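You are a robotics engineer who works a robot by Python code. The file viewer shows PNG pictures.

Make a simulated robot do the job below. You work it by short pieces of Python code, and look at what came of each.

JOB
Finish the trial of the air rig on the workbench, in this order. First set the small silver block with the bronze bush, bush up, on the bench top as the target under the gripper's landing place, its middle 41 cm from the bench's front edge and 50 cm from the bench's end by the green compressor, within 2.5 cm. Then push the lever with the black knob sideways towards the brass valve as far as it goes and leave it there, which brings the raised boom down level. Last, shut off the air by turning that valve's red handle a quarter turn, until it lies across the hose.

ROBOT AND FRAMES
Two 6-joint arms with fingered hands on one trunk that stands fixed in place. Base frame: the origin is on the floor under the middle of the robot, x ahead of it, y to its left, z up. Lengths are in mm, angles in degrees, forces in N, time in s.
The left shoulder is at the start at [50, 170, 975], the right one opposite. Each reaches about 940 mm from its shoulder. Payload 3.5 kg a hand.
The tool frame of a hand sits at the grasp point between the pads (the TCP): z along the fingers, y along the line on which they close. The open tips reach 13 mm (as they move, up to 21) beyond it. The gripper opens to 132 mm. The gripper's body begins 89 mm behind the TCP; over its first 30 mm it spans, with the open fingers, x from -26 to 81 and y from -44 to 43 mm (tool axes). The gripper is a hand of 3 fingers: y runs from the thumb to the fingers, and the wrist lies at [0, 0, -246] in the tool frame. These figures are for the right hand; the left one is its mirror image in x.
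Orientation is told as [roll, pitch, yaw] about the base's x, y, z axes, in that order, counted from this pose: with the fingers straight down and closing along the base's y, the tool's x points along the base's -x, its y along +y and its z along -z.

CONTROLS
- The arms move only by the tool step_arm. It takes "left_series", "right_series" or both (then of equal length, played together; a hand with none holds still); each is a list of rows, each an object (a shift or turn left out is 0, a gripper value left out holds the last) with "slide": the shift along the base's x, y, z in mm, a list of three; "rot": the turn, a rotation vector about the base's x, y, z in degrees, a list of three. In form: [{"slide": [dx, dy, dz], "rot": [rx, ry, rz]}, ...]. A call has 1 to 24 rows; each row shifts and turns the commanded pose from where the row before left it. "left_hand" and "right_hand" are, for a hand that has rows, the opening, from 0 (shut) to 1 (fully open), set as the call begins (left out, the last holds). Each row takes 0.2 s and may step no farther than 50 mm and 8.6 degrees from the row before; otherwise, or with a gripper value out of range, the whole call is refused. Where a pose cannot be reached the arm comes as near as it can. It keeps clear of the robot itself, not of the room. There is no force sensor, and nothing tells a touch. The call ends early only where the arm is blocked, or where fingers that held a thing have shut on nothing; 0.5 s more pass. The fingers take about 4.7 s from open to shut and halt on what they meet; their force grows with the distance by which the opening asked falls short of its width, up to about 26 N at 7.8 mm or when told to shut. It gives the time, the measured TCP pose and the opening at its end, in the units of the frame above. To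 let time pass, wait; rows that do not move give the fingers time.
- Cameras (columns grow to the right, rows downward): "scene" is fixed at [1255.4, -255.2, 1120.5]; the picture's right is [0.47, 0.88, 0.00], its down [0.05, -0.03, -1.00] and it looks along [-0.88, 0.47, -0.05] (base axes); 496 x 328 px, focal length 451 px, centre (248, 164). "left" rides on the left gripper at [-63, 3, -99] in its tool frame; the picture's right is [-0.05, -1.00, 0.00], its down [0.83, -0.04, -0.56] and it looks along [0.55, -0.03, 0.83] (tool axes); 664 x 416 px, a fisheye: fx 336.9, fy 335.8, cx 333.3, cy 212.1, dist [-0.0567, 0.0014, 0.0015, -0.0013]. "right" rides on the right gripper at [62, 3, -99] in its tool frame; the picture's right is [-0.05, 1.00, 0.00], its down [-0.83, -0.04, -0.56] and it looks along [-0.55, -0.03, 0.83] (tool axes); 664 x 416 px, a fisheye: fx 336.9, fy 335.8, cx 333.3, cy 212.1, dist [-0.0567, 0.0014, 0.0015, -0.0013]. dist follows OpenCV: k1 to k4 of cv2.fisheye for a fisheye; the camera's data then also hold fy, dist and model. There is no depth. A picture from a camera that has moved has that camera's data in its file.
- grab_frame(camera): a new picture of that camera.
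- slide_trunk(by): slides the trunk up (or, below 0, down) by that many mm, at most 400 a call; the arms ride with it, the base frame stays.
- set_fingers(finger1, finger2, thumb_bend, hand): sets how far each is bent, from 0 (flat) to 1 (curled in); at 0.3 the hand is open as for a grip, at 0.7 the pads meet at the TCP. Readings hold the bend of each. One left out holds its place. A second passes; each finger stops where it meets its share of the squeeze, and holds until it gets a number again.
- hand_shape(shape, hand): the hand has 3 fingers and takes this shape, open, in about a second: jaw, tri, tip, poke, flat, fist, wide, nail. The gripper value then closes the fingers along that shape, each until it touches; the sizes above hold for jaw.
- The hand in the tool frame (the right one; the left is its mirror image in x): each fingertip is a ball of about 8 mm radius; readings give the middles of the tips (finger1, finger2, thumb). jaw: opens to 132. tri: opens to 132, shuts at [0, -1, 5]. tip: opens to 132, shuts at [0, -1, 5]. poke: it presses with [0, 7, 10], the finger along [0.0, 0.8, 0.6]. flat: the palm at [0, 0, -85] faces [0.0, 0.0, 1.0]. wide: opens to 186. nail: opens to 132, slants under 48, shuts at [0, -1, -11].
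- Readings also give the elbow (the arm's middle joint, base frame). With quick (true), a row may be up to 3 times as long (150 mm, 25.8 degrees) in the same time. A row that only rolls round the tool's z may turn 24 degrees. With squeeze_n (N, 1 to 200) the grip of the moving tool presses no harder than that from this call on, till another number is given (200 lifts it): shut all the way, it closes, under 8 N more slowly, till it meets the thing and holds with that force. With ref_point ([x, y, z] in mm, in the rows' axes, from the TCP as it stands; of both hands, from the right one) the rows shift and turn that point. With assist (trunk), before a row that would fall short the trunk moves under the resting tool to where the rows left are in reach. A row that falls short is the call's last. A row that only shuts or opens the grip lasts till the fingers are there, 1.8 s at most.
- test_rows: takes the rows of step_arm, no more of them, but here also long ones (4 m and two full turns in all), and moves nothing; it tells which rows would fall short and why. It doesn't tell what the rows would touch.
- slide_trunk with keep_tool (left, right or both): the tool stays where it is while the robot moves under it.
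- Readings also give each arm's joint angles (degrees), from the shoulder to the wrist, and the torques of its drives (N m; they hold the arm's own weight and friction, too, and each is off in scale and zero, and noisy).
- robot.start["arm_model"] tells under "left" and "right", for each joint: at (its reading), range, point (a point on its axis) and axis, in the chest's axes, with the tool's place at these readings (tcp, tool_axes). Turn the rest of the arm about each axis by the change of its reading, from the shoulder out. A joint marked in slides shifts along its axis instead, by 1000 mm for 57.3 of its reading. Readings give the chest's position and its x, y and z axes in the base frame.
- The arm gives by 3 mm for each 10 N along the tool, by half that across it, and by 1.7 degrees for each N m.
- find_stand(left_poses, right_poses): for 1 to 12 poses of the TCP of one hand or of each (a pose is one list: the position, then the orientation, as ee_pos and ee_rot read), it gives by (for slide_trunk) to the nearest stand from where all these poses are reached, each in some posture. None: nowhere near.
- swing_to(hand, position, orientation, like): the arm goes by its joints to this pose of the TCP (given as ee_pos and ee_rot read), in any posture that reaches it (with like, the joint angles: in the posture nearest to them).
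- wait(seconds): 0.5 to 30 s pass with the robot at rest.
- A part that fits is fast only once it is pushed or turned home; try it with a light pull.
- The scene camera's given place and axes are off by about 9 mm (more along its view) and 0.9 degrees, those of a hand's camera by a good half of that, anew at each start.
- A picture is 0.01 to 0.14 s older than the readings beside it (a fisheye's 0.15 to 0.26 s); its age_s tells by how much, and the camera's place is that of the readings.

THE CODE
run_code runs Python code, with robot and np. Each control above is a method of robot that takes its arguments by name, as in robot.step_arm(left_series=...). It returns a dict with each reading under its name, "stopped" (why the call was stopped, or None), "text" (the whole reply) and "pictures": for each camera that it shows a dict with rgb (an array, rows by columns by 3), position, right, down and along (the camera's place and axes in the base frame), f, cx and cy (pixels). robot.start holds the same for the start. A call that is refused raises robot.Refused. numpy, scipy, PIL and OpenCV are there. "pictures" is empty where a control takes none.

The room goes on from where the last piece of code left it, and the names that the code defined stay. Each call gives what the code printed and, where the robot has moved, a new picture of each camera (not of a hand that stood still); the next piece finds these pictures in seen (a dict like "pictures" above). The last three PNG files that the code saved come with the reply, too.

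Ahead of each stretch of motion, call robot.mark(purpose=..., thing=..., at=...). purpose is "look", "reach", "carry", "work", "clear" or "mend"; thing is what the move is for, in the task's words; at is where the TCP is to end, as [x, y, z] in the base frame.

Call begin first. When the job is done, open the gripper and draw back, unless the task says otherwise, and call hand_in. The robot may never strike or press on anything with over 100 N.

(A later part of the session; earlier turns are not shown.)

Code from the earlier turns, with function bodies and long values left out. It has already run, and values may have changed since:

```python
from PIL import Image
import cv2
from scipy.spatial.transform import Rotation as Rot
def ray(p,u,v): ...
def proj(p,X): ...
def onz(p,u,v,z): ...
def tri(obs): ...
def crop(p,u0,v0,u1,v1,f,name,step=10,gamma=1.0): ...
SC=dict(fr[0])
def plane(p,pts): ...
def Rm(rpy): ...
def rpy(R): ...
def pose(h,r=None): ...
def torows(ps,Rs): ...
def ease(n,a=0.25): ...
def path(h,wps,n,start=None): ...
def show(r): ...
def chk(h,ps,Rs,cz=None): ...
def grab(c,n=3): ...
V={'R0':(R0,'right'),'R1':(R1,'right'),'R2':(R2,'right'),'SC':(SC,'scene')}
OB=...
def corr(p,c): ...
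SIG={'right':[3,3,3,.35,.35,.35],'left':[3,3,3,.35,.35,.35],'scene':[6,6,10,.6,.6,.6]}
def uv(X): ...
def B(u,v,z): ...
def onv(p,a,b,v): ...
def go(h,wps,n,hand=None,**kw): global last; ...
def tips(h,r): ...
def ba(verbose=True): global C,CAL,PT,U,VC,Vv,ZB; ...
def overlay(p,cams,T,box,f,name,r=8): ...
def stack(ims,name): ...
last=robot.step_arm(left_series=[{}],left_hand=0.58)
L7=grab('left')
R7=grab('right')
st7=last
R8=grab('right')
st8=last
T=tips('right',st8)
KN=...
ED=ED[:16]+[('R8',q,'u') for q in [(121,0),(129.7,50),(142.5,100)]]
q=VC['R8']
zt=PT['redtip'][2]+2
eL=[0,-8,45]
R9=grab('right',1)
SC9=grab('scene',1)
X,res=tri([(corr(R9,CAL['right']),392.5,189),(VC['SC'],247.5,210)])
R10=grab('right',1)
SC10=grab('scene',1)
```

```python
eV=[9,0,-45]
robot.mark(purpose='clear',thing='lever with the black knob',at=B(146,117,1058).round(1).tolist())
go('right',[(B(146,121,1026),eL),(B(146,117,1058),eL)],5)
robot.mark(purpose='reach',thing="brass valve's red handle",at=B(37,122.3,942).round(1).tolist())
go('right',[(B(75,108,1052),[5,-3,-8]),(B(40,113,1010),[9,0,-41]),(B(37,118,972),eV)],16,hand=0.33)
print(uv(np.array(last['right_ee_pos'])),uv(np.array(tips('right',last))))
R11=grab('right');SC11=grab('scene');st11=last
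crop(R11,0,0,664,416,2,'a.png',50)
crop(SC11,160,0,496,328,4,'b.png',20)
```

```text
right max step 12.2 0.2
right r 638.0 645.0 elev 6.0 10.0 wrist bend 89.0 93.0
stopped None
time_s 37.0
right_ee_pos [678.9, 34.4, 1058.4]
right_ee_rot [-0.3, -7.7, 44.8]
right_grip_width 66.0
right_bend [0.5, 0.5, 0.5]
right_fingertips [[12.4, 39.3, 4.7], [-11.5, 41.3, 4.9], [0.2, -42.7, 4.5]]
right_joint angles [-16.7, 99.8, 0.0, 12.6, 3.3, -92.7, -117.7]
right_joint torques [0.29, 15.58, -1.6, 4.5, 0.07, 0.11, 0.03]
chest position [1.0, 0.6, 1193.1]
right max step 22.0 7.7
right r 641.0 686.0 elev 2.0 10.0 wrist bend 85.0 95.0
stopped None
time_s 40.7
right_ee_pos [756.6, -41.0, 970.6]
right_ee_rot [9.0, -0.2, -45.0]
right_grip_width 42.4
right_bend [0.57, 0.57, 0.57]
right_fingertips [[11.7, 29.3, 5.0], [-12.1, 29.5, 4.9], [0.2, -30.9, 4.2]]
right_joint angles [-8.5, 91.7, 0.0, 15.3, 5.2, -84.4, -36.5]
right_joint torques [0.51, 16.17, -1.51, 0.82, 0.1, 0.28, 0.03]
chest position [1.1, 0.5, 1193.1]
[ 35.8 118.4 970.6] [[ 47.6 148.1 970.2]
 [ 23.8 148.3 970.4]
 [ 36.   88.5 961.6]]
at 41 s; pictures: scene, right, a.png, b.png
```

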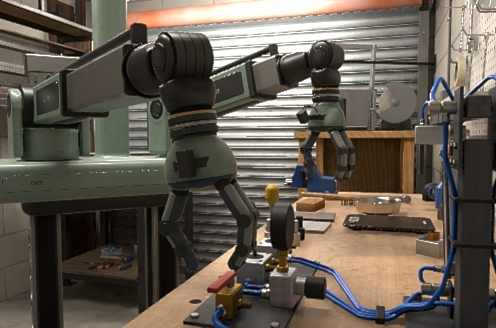

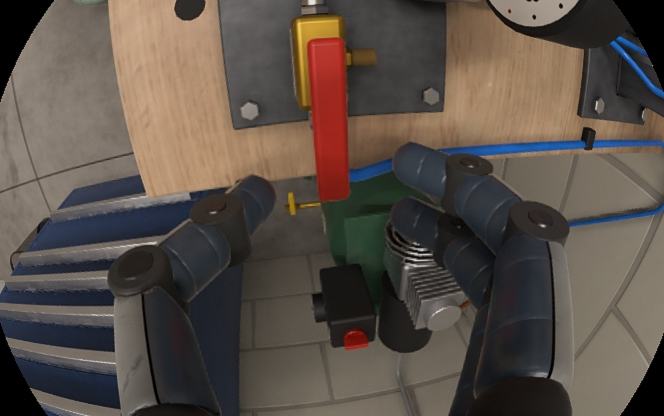

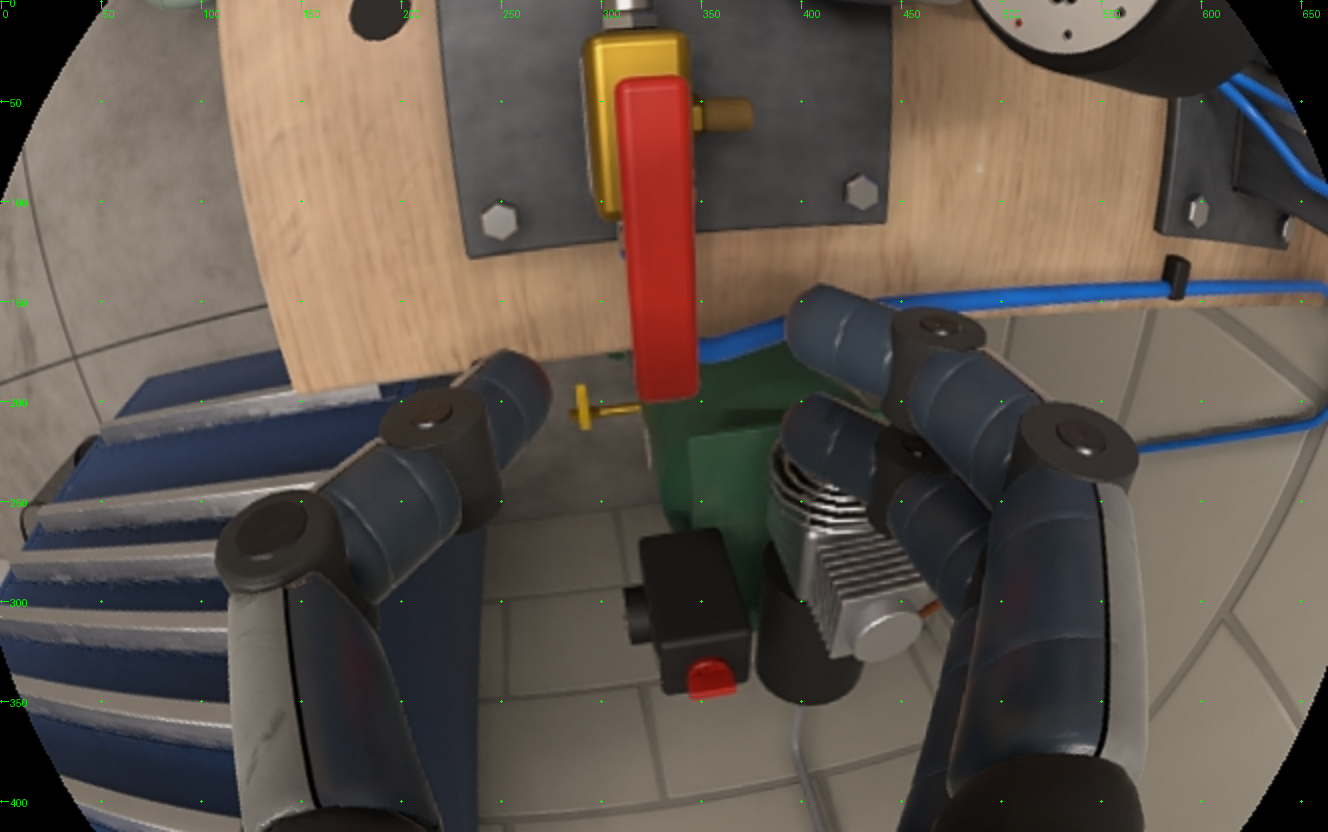

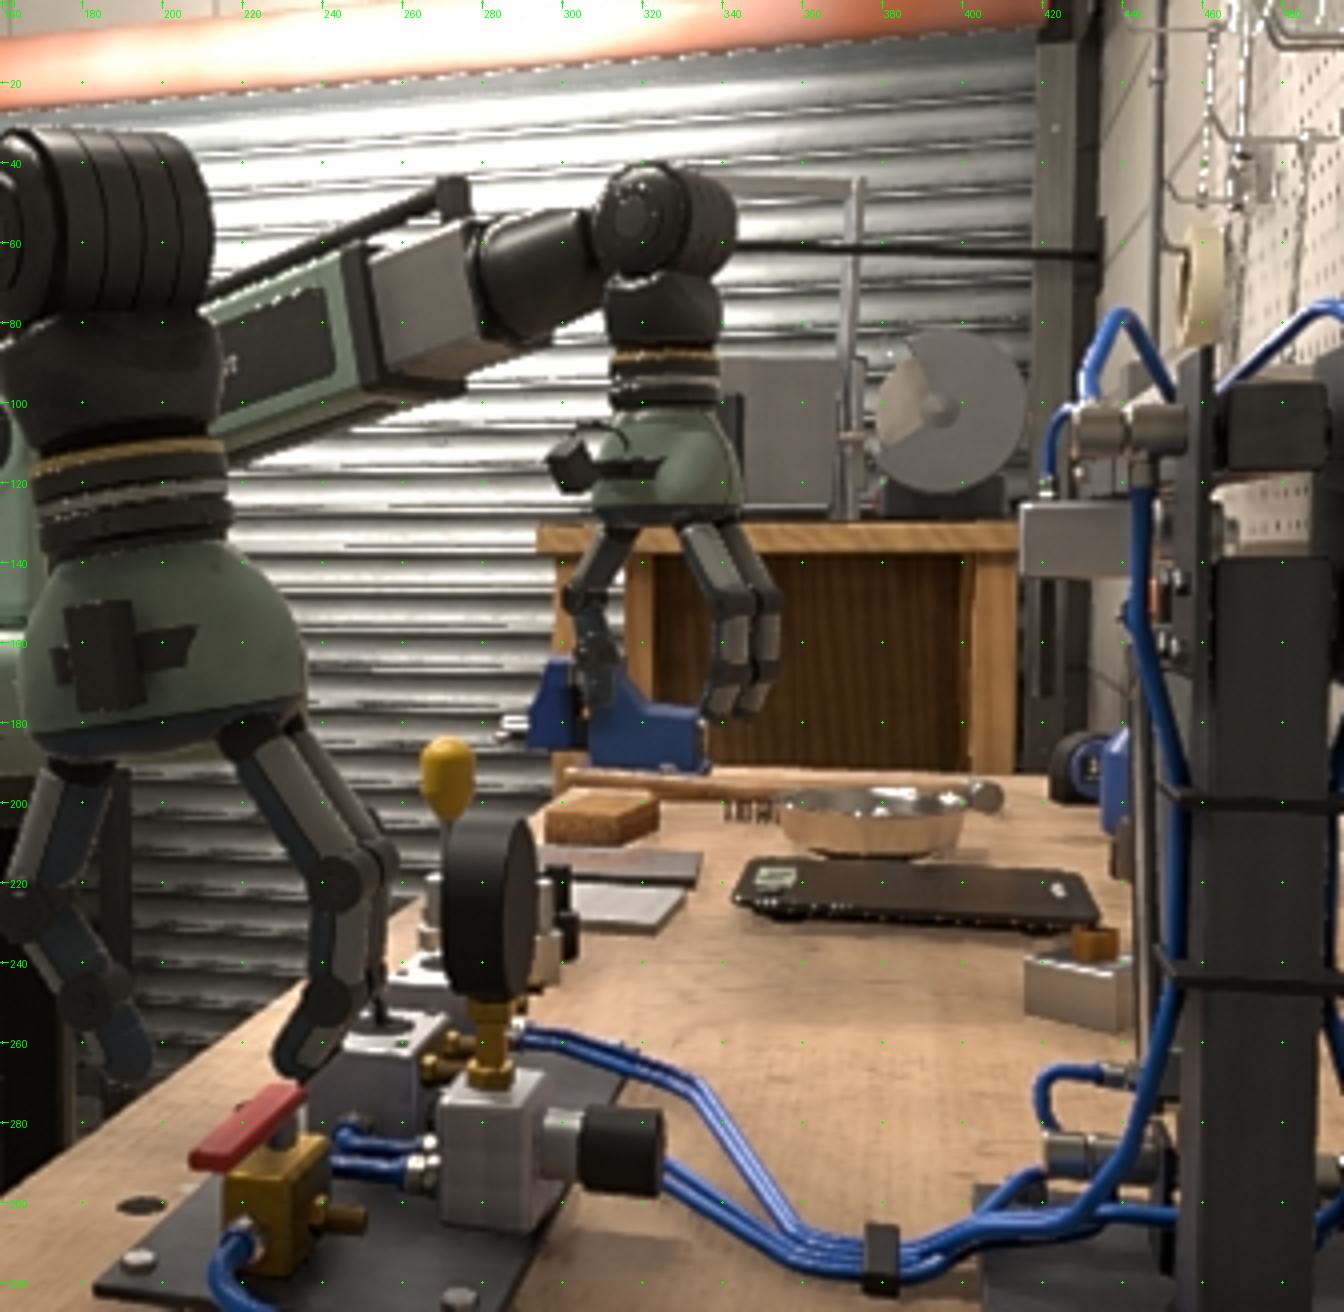

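```python
q=corr(R11,CAL['right'])
H=uv(np.array([onz(q,*p,940) for p in [(307,39),(343,37),(349,198),(318.5,200.5)]]));print('handle',H)
print('bolt',uv(onz(q,249.5,110,891.4)),'corner',uv(onz(q,147,196,881)))
print('boom top in scene at pivot/end if level',proj(VC['SC'],B(80,410,1150)),proj(VC['SC'],B(500,410,1163)),proj(VC['SC'],B(500,410,1137)))
vh=H[:,1].mean()
if abs(vh-122.3)<3:
    go('right',[(B(38,(vh+122.3)/2,942.5),eV)],5)
    print(uv(np.array(last['right_ee_pos'])),uv(np.array(tips('right',last))))
    if abs(last['right_ee_pos'][2]-942)<2.5:
        last=robot.step_arm(right_series=[{}],right_hand=0.0,squeeze_n=18)
        for k in ['stopped','time_s','right_ee_pos','right_ee_rot','right_grip_width','right_bend','right_fingertips','right_joint torques']: print(k,last[k])
        print(uv(np.array(tips('right',last))))
R12=grab('right');SC12=grab('scene');st12=last
print('boom change',np.abs(SC12['rgb'][70:200,405:496].astype(float)-SC11['rgb'][70:200,405:496]).mean())
crop(SC12,150,170,310,328,7,'a.png')
crop(SC12,390,60,496,270,5,'b.png')
```

```text
handle [[ 90.8 115.6 940. ]
 [ 90.7 129.4 940. ]
 [ 17.4 129.4 940. ]
 [ 18.1 115.2 940. ]]
bolt [ 51.8  85.1 891.4] corner [  3.6   3.1 881. ]
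boom top in scene at pivot/end if level [475.1 108.4] [436.3 113.4] [436.  126.6]
right max step 6.9 0.0
right r 687.0 689.0 elev -1.0 2.0 wrist bend 82.0 84.0
stopped None
time_s 42.1
right_ee_pos [757.2, -36.2, 943.1]
right_ee_rot [9.0, -0.2, -45.0]
right_grip_width 42.4
right_bend [0.57, 0.57, 0.57]
right_fingertips [[11.7, 29.3, 5.0], [-12.1, 29.5, 4.9], [0.2, -30.9, 4.2]]
right_joint angles [-8.9, 89.4, 0.0, 15.3, 5.2, -82.0, -36.4]
right_joint torques [0.28, 16.23, -1.44, 0.17, 0.15, 0.3, 0.02]
chest position [1.1, 0.5, 1193.1]
[ 38.8 122.2 943.1] [[ 50.5 151.9 942.7]
 [ 26.7 152.1 942.9]
 [ 39.   92.3 934.1]]
stopped None
time_s 44.0
right_ee_pos [756.4, -36.5, 940.7]
right_ee_rot [9.0, -0.2, -45.0]
right_grip_width 9.7
right_bend [0.67, 0.67, 0.67]
right_fingertips [[12.6, 13.9, 5.0], [-12.0, 14.5, 4.6], [-0.3, -14.0, 3.5]]
right_joint torques [-0.28, 17.64, -1.53, 2.27, 0.54, 0.74, 0.02]
[[ 51.8 135.9 937.9]
 [ 27.2 136.4 938.5]
 [ 38.8 108.1 935.1]]
boom change 2.284699915469146
at 44 s; pictures: scene, right, a.png, b.png
```

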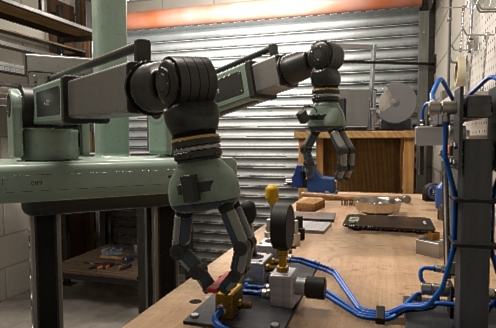

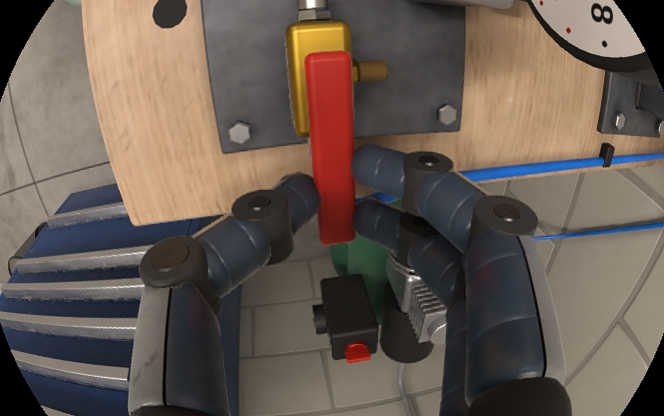

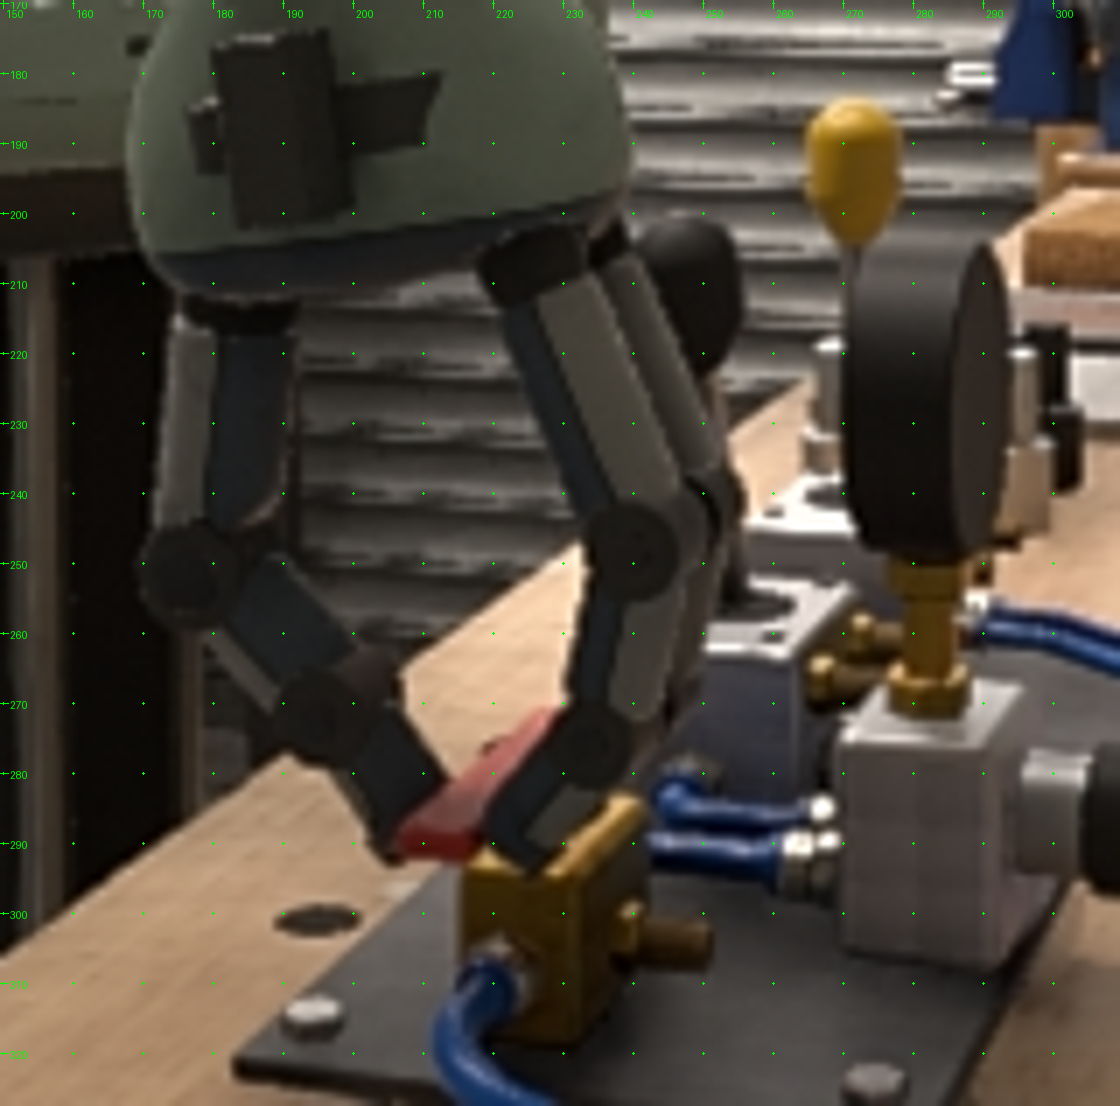

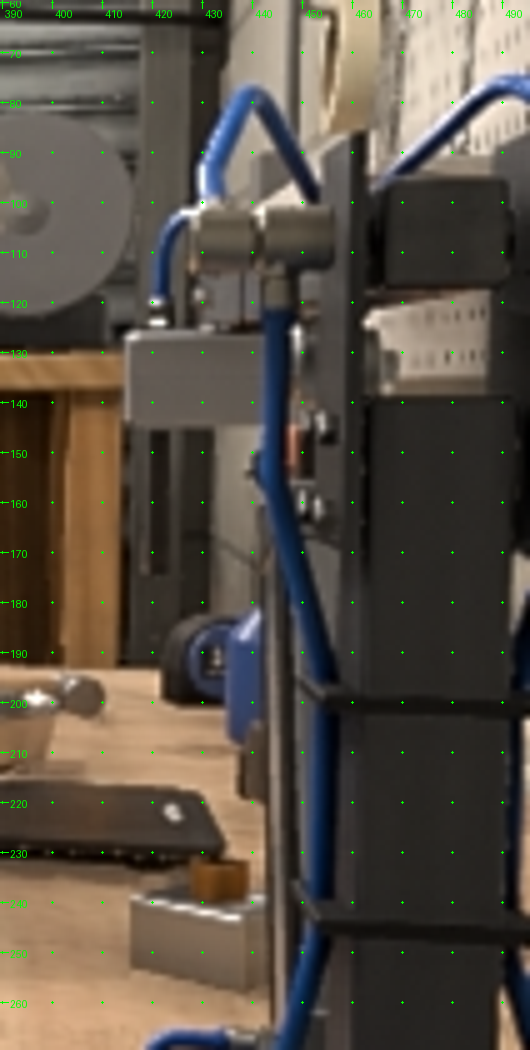

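```python
STEM=B(80.5,122.3,941)
def arc(degs,p0):
    ps=[np.array(p0,float)];Rs=[np.eye(3)]
    for a in np.cumsum(degs):
        R=Rot.from_euler('z',a,degrees=True).as_matrix(); ps.append(STEM+R@(ps[0]-STEM));Rs.append(R)
    return torows(ps,Rs),ps
pG=np.array(last['right_ee_pos'])
allrows,ps=arc([-2,-4,-4,-4]+[-3,-5]+[-6]*10+[-5,-3],pG)
print(robot.test_rows(right_series=allrows)['text'],uv(ps[-1]))
robot.mark(purpose='work',thing="brass valve's red handle",at=ps[-1].round(1).tolist())
last=robot.step_arm(right_series=allrows[:4])
def rep():
    for k in ['stopped','time_s','right_ee_pos','right_ee_rot','right_grip_width','right_bend','right_fingertips','right_joint torques']: print(k,last[k])
    print(uv(np.array(last['right_ee_pos'])),uv(np.array(tips('right',last))))
rep();print('cmd',uv(ps[4]))
def hangle(p):
    q=corr(p,CAL['right']); a=p['rgb'].astype(float)
    m=((a[...,0]>2.0*a[...,1])&(a[...,0]>2.0*a[...,2])&(a[...,0]>80)).astype(np.uint8)
    n,lab,st,ce=cv2.connectedComponentsWithStats(m); i=1+np.argmax(st[1:,4])
    cs=cv2.findContours((lab==i).astype(np.uint8),cv2.RETR_EXTERNAL,cv2.CHAIN_APPROX_NONE)[0][0][:,0]
    P=uv(np.array([onz(q,x,y,939.5) for x,y in cs]))[:,:2].astype(np.float32)
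    M=cv2.moments(P); c=np.array([M['m10'],M['m01']])/M['m00']; th=0.5*np.arctan2(2*M['mu11'],M['mu20']-M['mu02'])
    d=np.array([np.cos(th),np.sin(th)]); d*=np.sign(d@(c-[80.5,122.3]))
    return round(np.degrees(np.arctan2(-d[1],-d[0])),1),c,np.round(cv2.minAreaRect(P)[1],1)
R13=grab('right',1);print(hangle(R12),hangle(R13))
```

```text
every row is in reach
right fingertips at the last pose, as now bent (base frame): [[717.0, -36.0, 939.0], [700.0, -53.0, 939.0], [690.0, -26.0, 936.0]] [ 81.4  81.  940.7]
stopped None
time_s 45.4
right_ee_pos [749.6, -41.6, 942.7]
right_ee_rot [9.0, -0.1, -58.6]
right_grip_width 10.2
right_bend [0.67, 0.66, 0.67]
right_fingertips [[12.6, 13.9, 5.0], [-12.0, 14.5, 4.6], [-0.3, -14.0, 3.5]]
right_joint torques [1.07, 16.54, -1.49, -0.6, -0.19, 0.06, 0.1]
[ 40.4 113.  942.7] [[ 49.2 130.  939.9]
 [ 25.2 124.8 940.4]
 [ 43.2 100.  937.1]]
cmd [ 40.6 111.4 940.7]
(np.float64(0.4), array([ 56.8, 122.1]), array([72.9, 14.5])) (np.float64(11.3), array([ 55.8, 117.2]), array([73.7, 14.7]))
at 45 s; pictures: scene, right
```

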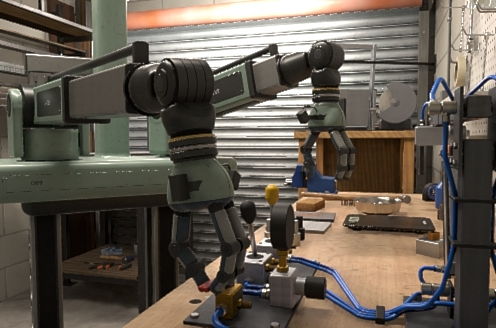

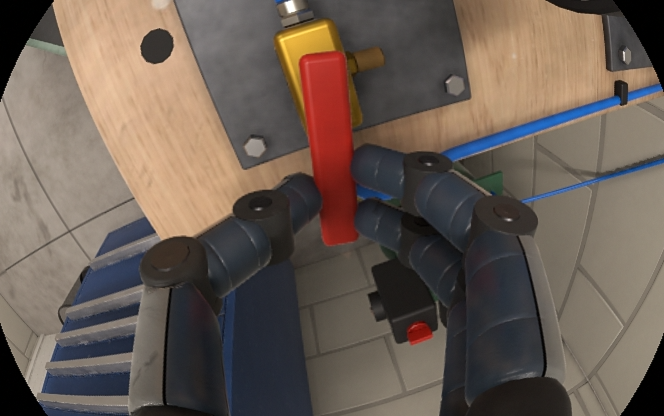

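```python
rows,ps2=arc([-3,-5]+[-6]*10+[-5,-3.5,-2],ps[4])
last=robot.step_arm(right_series=rows)
rep();print('cmd',uv(ps2[-1]))
R14=grab('right');SC14=grab('scene');print(hangle(R14))
crop(SC14,130,140,310,328,6,'a.png')
crop(R14,150,0,520,280,3,'b.png',20)
```

```text
stopped None
time_s 48.7
right_ee_pos [696.3, -35.0, 941.7]
right_ee_rot [8.9, -0.3, -137.5]
right_grip_width 10.7
right_bend [0.67, 0.66, 0.67]
right_fingertips [[12.2, 12.9, 4.9], [-12.0, 14.5, 4.6], [-0.3, -14.0, 3.5]]
right_joint torques [-1.62, 17.07, -1.53, 3.41, 0.54, 0.9, 0.1]
[ 82.7  79.9 941.7] [[ 68.7  91.5 938.8]
 [ 68.2  67.3 939.5]
 [ 96.   80.2 936.1]]
cmd [ 83.2  81.1 940.7]
(np.float64(88.8), array([ 81.5, 104.4]), array([73.2, 14.4]))
at 49 s; pictures: scene, right, a.png, b.png
```

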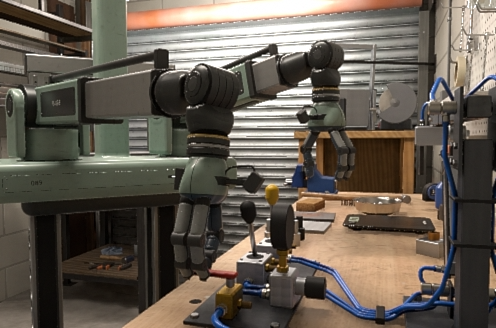

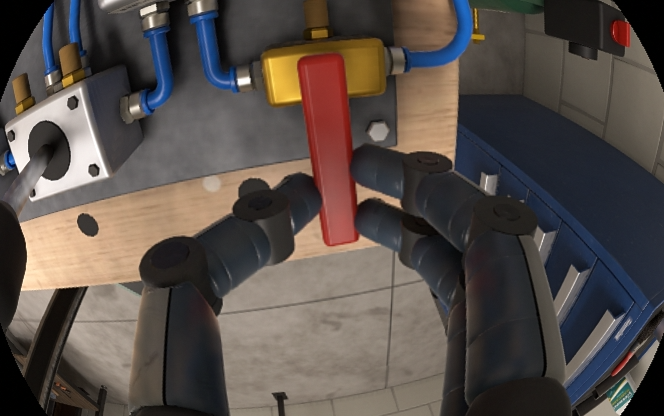

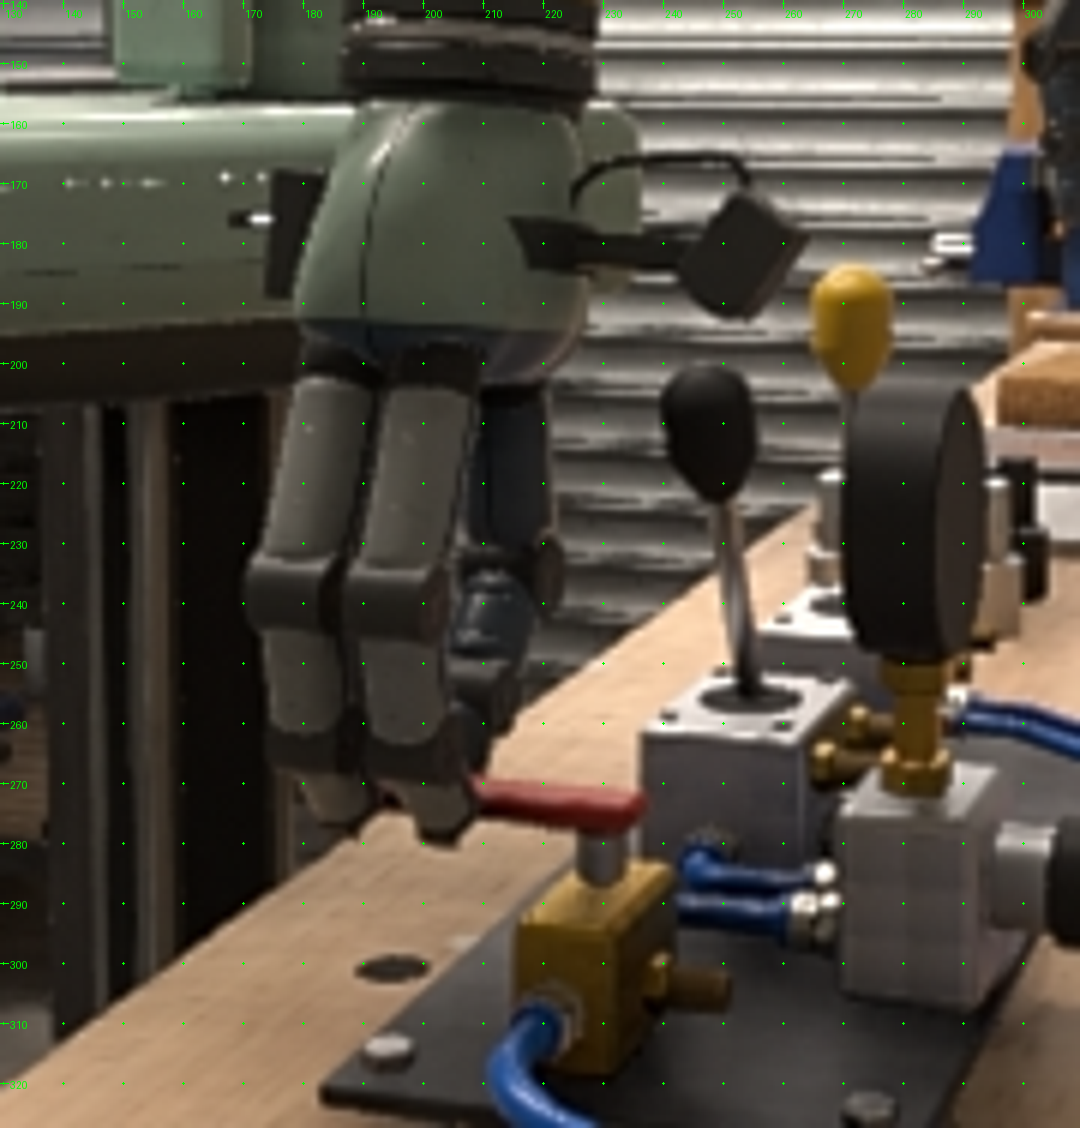

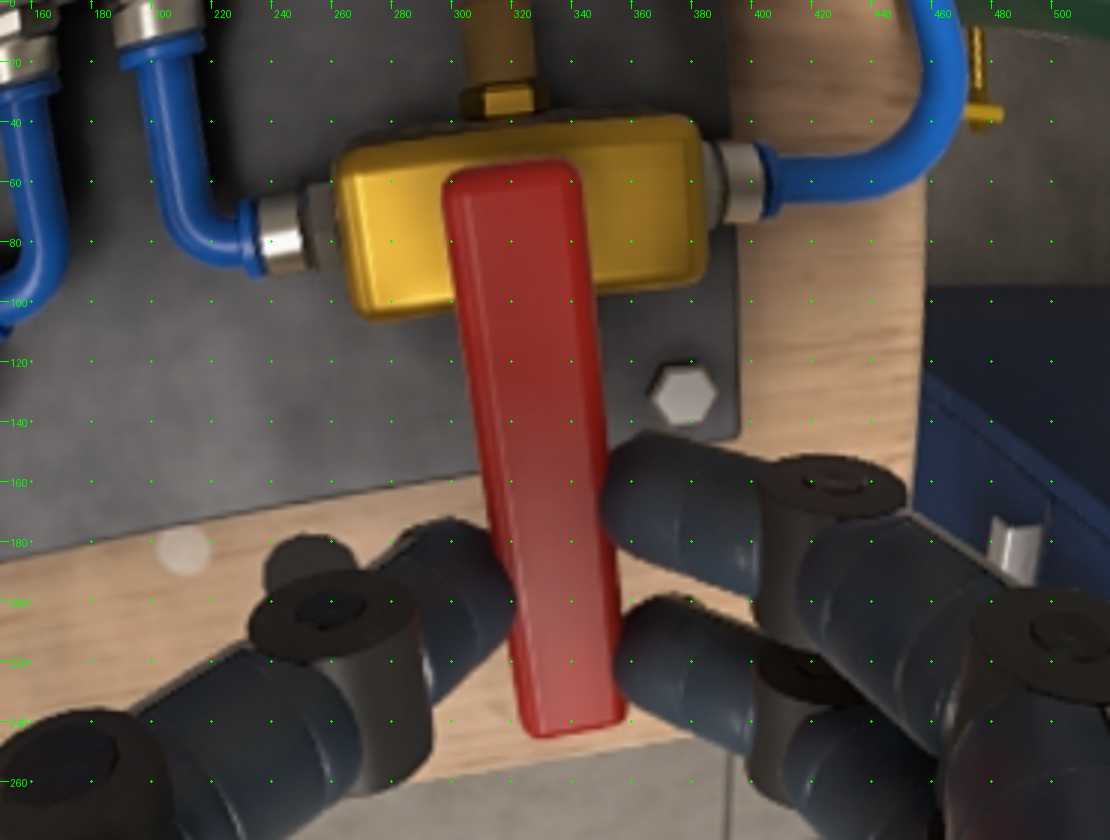

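```python
q=corr(R14,CAL['right'])
def ang(a,b,z):
    A=uv(onz(q,*a,z));Bq=uv(onz(q,*b,z));d=Bq-A;return round(np.degrees(np.arctan2(d[1],d[0])),1),A,Bq
print('handle L',ang((297,64),(323,240),939));print('handle R',ang((343,60),(358,236),939))
print('body',ang((275,106),(378,93.5),920),ang((270,47),(375,37.5),920))
print('plate',ang((150,186.5),(396,145),886))
print('hose',ang((235,79),(405,59.5),902))
```

```text
handle L (np.float64(-90.9), array([ 88.9, 128.8, 939. ]), array([ 87.9,  60.9, 939. ]))
handle R (np.float64(-90.7), array([ 74.9, 128.3, 939. ]), array([ 74.,  60., 939.]))
body (np.float64(-179.7), array([ 98.2, 111.3, 920. ]), array([ 59.1, 111.1, 920. ])) (np.float64(-179.2), array([ 96.9, 134.1, 920. ]), array([ 59. , 133.5, 920. ]))
plate (np.float64(-179.9), array([175.7,  73.1, 886. ]), array([ 40.9,  73. , 886. ]))
hose (np.float64(-179.8), array([113.8, 121.7, 902. ]), array([ 41. , 121.4, 902. ]))
at 49 s; pictures: none, as the robot has not moved
```

```python
tg=B(75,-25,1040); eC=[9,0,-137.5]
robot.mark(purpose='clear',thing="brass valve's red handle",at=tg.round(1).tolist())
last=robot.step_arm(right_series=[{}],right_hand=0.35);print(last['right_grip_width'],last['stopped'])
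go('right',[(B(82,68,980),eC),(tg,eC)],9,hand=0.8)
R15=grab('right');SC15=grab('scene');L15=grab('left')
crop(SC15,160,0,496,328,4,'a.png',20)
crop(SC,160,0,496,328,4,'b.png',20)
print('left view change',np.abs(L15['rgb'].astype(float)-L7['rgb']).mean())
q=corr(L15,CAL['left']);print('pins',onz(q,408.5,58,936.5),PT['pinS'],onz(q,448.5,131.5,935.6),PT['pinB'])
X,res=tri([(VC['SC'],433.5,231.8),(corr(R7,CAL['right']),424.8,248)]);print('block',uv(X),res)
```

```text
45.8 None
right max step 22.3 0.2
right r 565.0 644.0 elev -1.0 9.0 wrist bend 86.0 94.0
stopped None
time_s 52.4
right_ee_pos [629.1, -115.4, 1039.2]
right_ee_rot [9.3, 0.3, -137.5]
right_grip_width 105.1
right_bend [0.38, 0.38, 0.39]
right_fingertips [[12.1, 61.4, 5.1], [-12.4, 60.1, 6.8], [0.6, -60.5, 4.5]]
right_joint angles [-8.5, 99.1, 0.0, 8.2, -7.5, -93.6, 55.1]
right_joint torques [0.74, 13.65, -1.32, 4.43, -0.18, 0.12, 0.0]
chest position [1.0, 0.5, 1193.1]
left view change 8.68269110094223
pins [439.9 281.1 936.5] [442.5 286.4 936.5] [398.1 322.5 935.6] [399.9 328.4 935.6]
block [498.6 410.  927. ] [array([ 0.2, -0.6]), array([-0. , -0.5])]
at 52 s; pictures: scene, right, a.png, b.png
```

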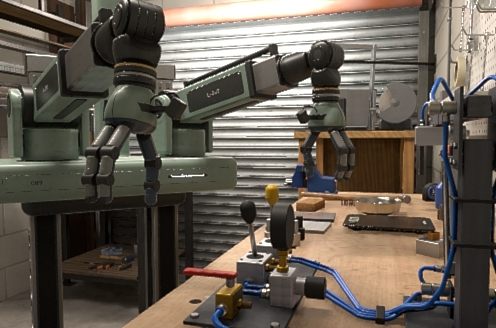

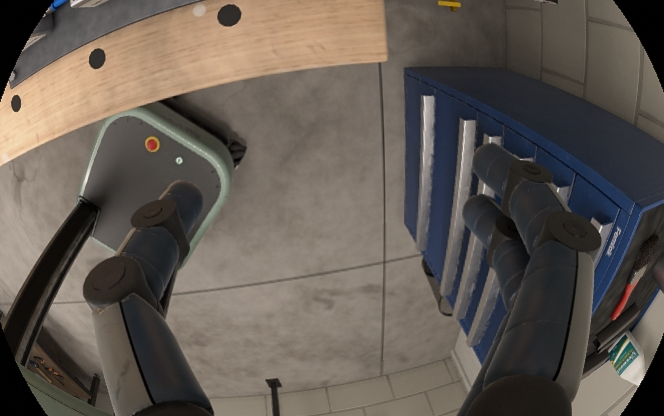

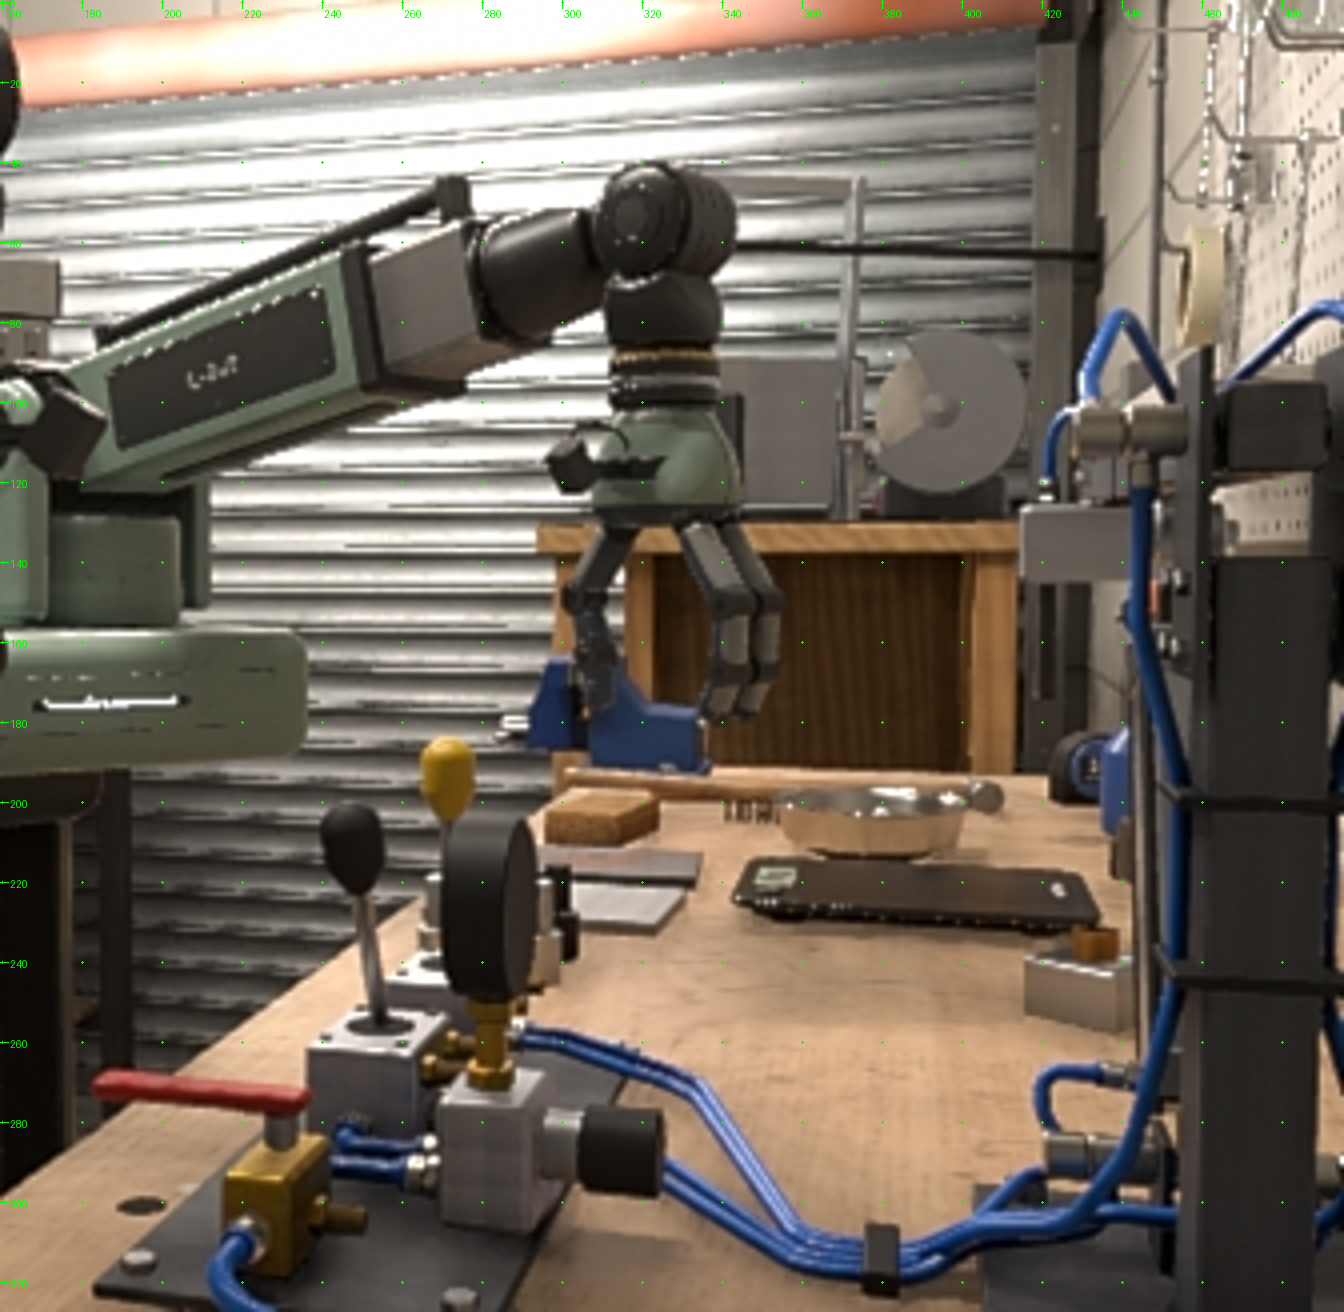

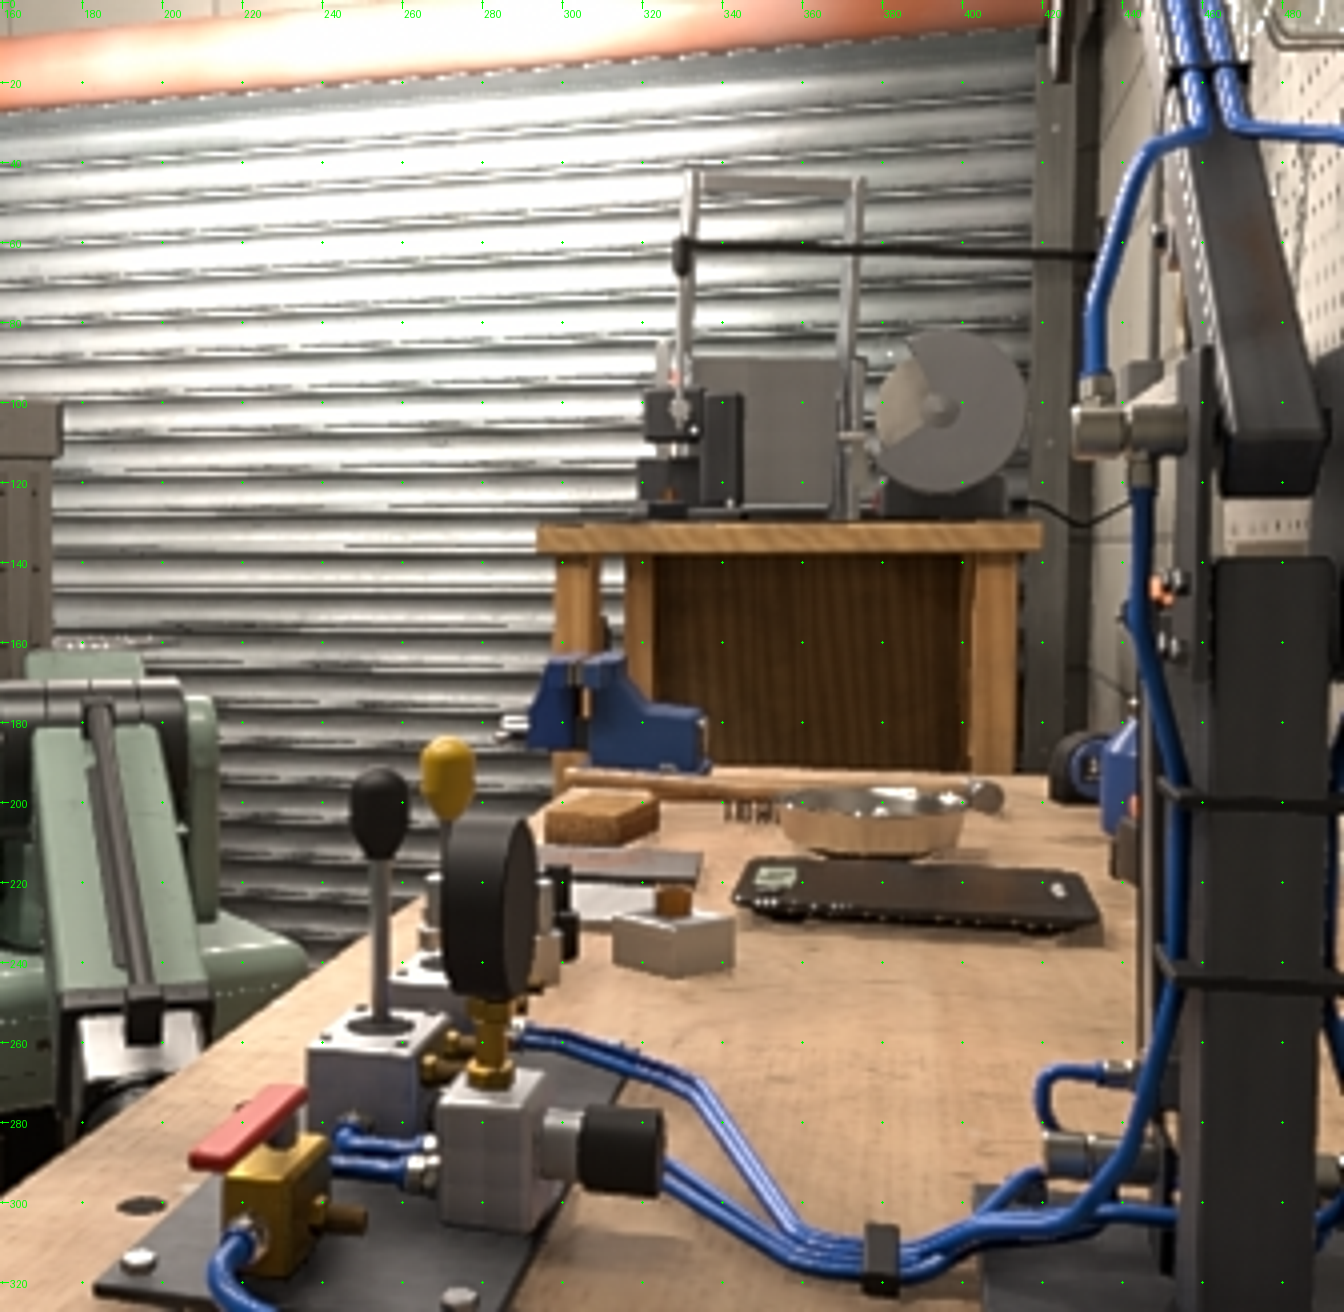

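```python
Image.fromarray(np.hstack([L7['rgb'],L15['rgb']])).save('a.png')
print(st7['left_ee_pos'],st7['left_ee_rot'],last['left_ee_pos'],last['left_ee_rot'])
for p in (L7,L15):
    q=corr(p,CAL['left']);print(proj(q,PT['pinS']),proj(q,PT['pinB']),proj(q,PT['h5']))
crop(L15,360,0,560,170,5,'b.png')
```

```text
[479.7, 339.5, 1040.7] [0.1, 0.2, -81.2] [478.9, 340.8, 1039.2] [0.0, 0.0, -81.2]
[400.   64.1] [441.3 138.1] [509.6 125.9]
[402.5  64.6] [443.6 138.4] [510.9 126.2]
at 52 s; pictures: a.png, b.png
```

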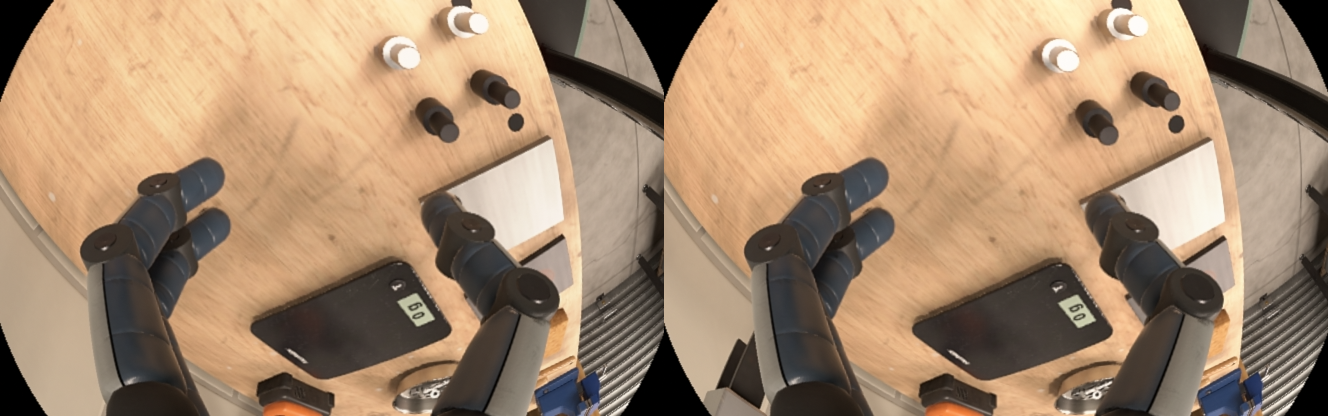

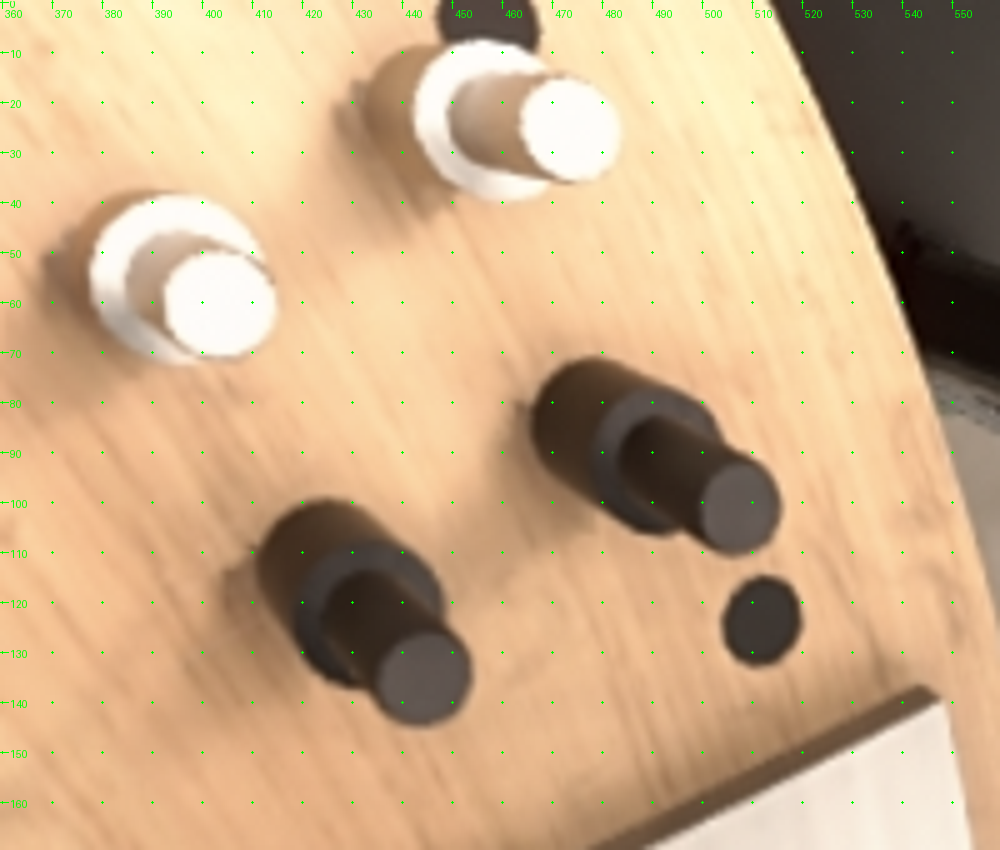

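Request:
hand_in()

```text
Handed in.
```

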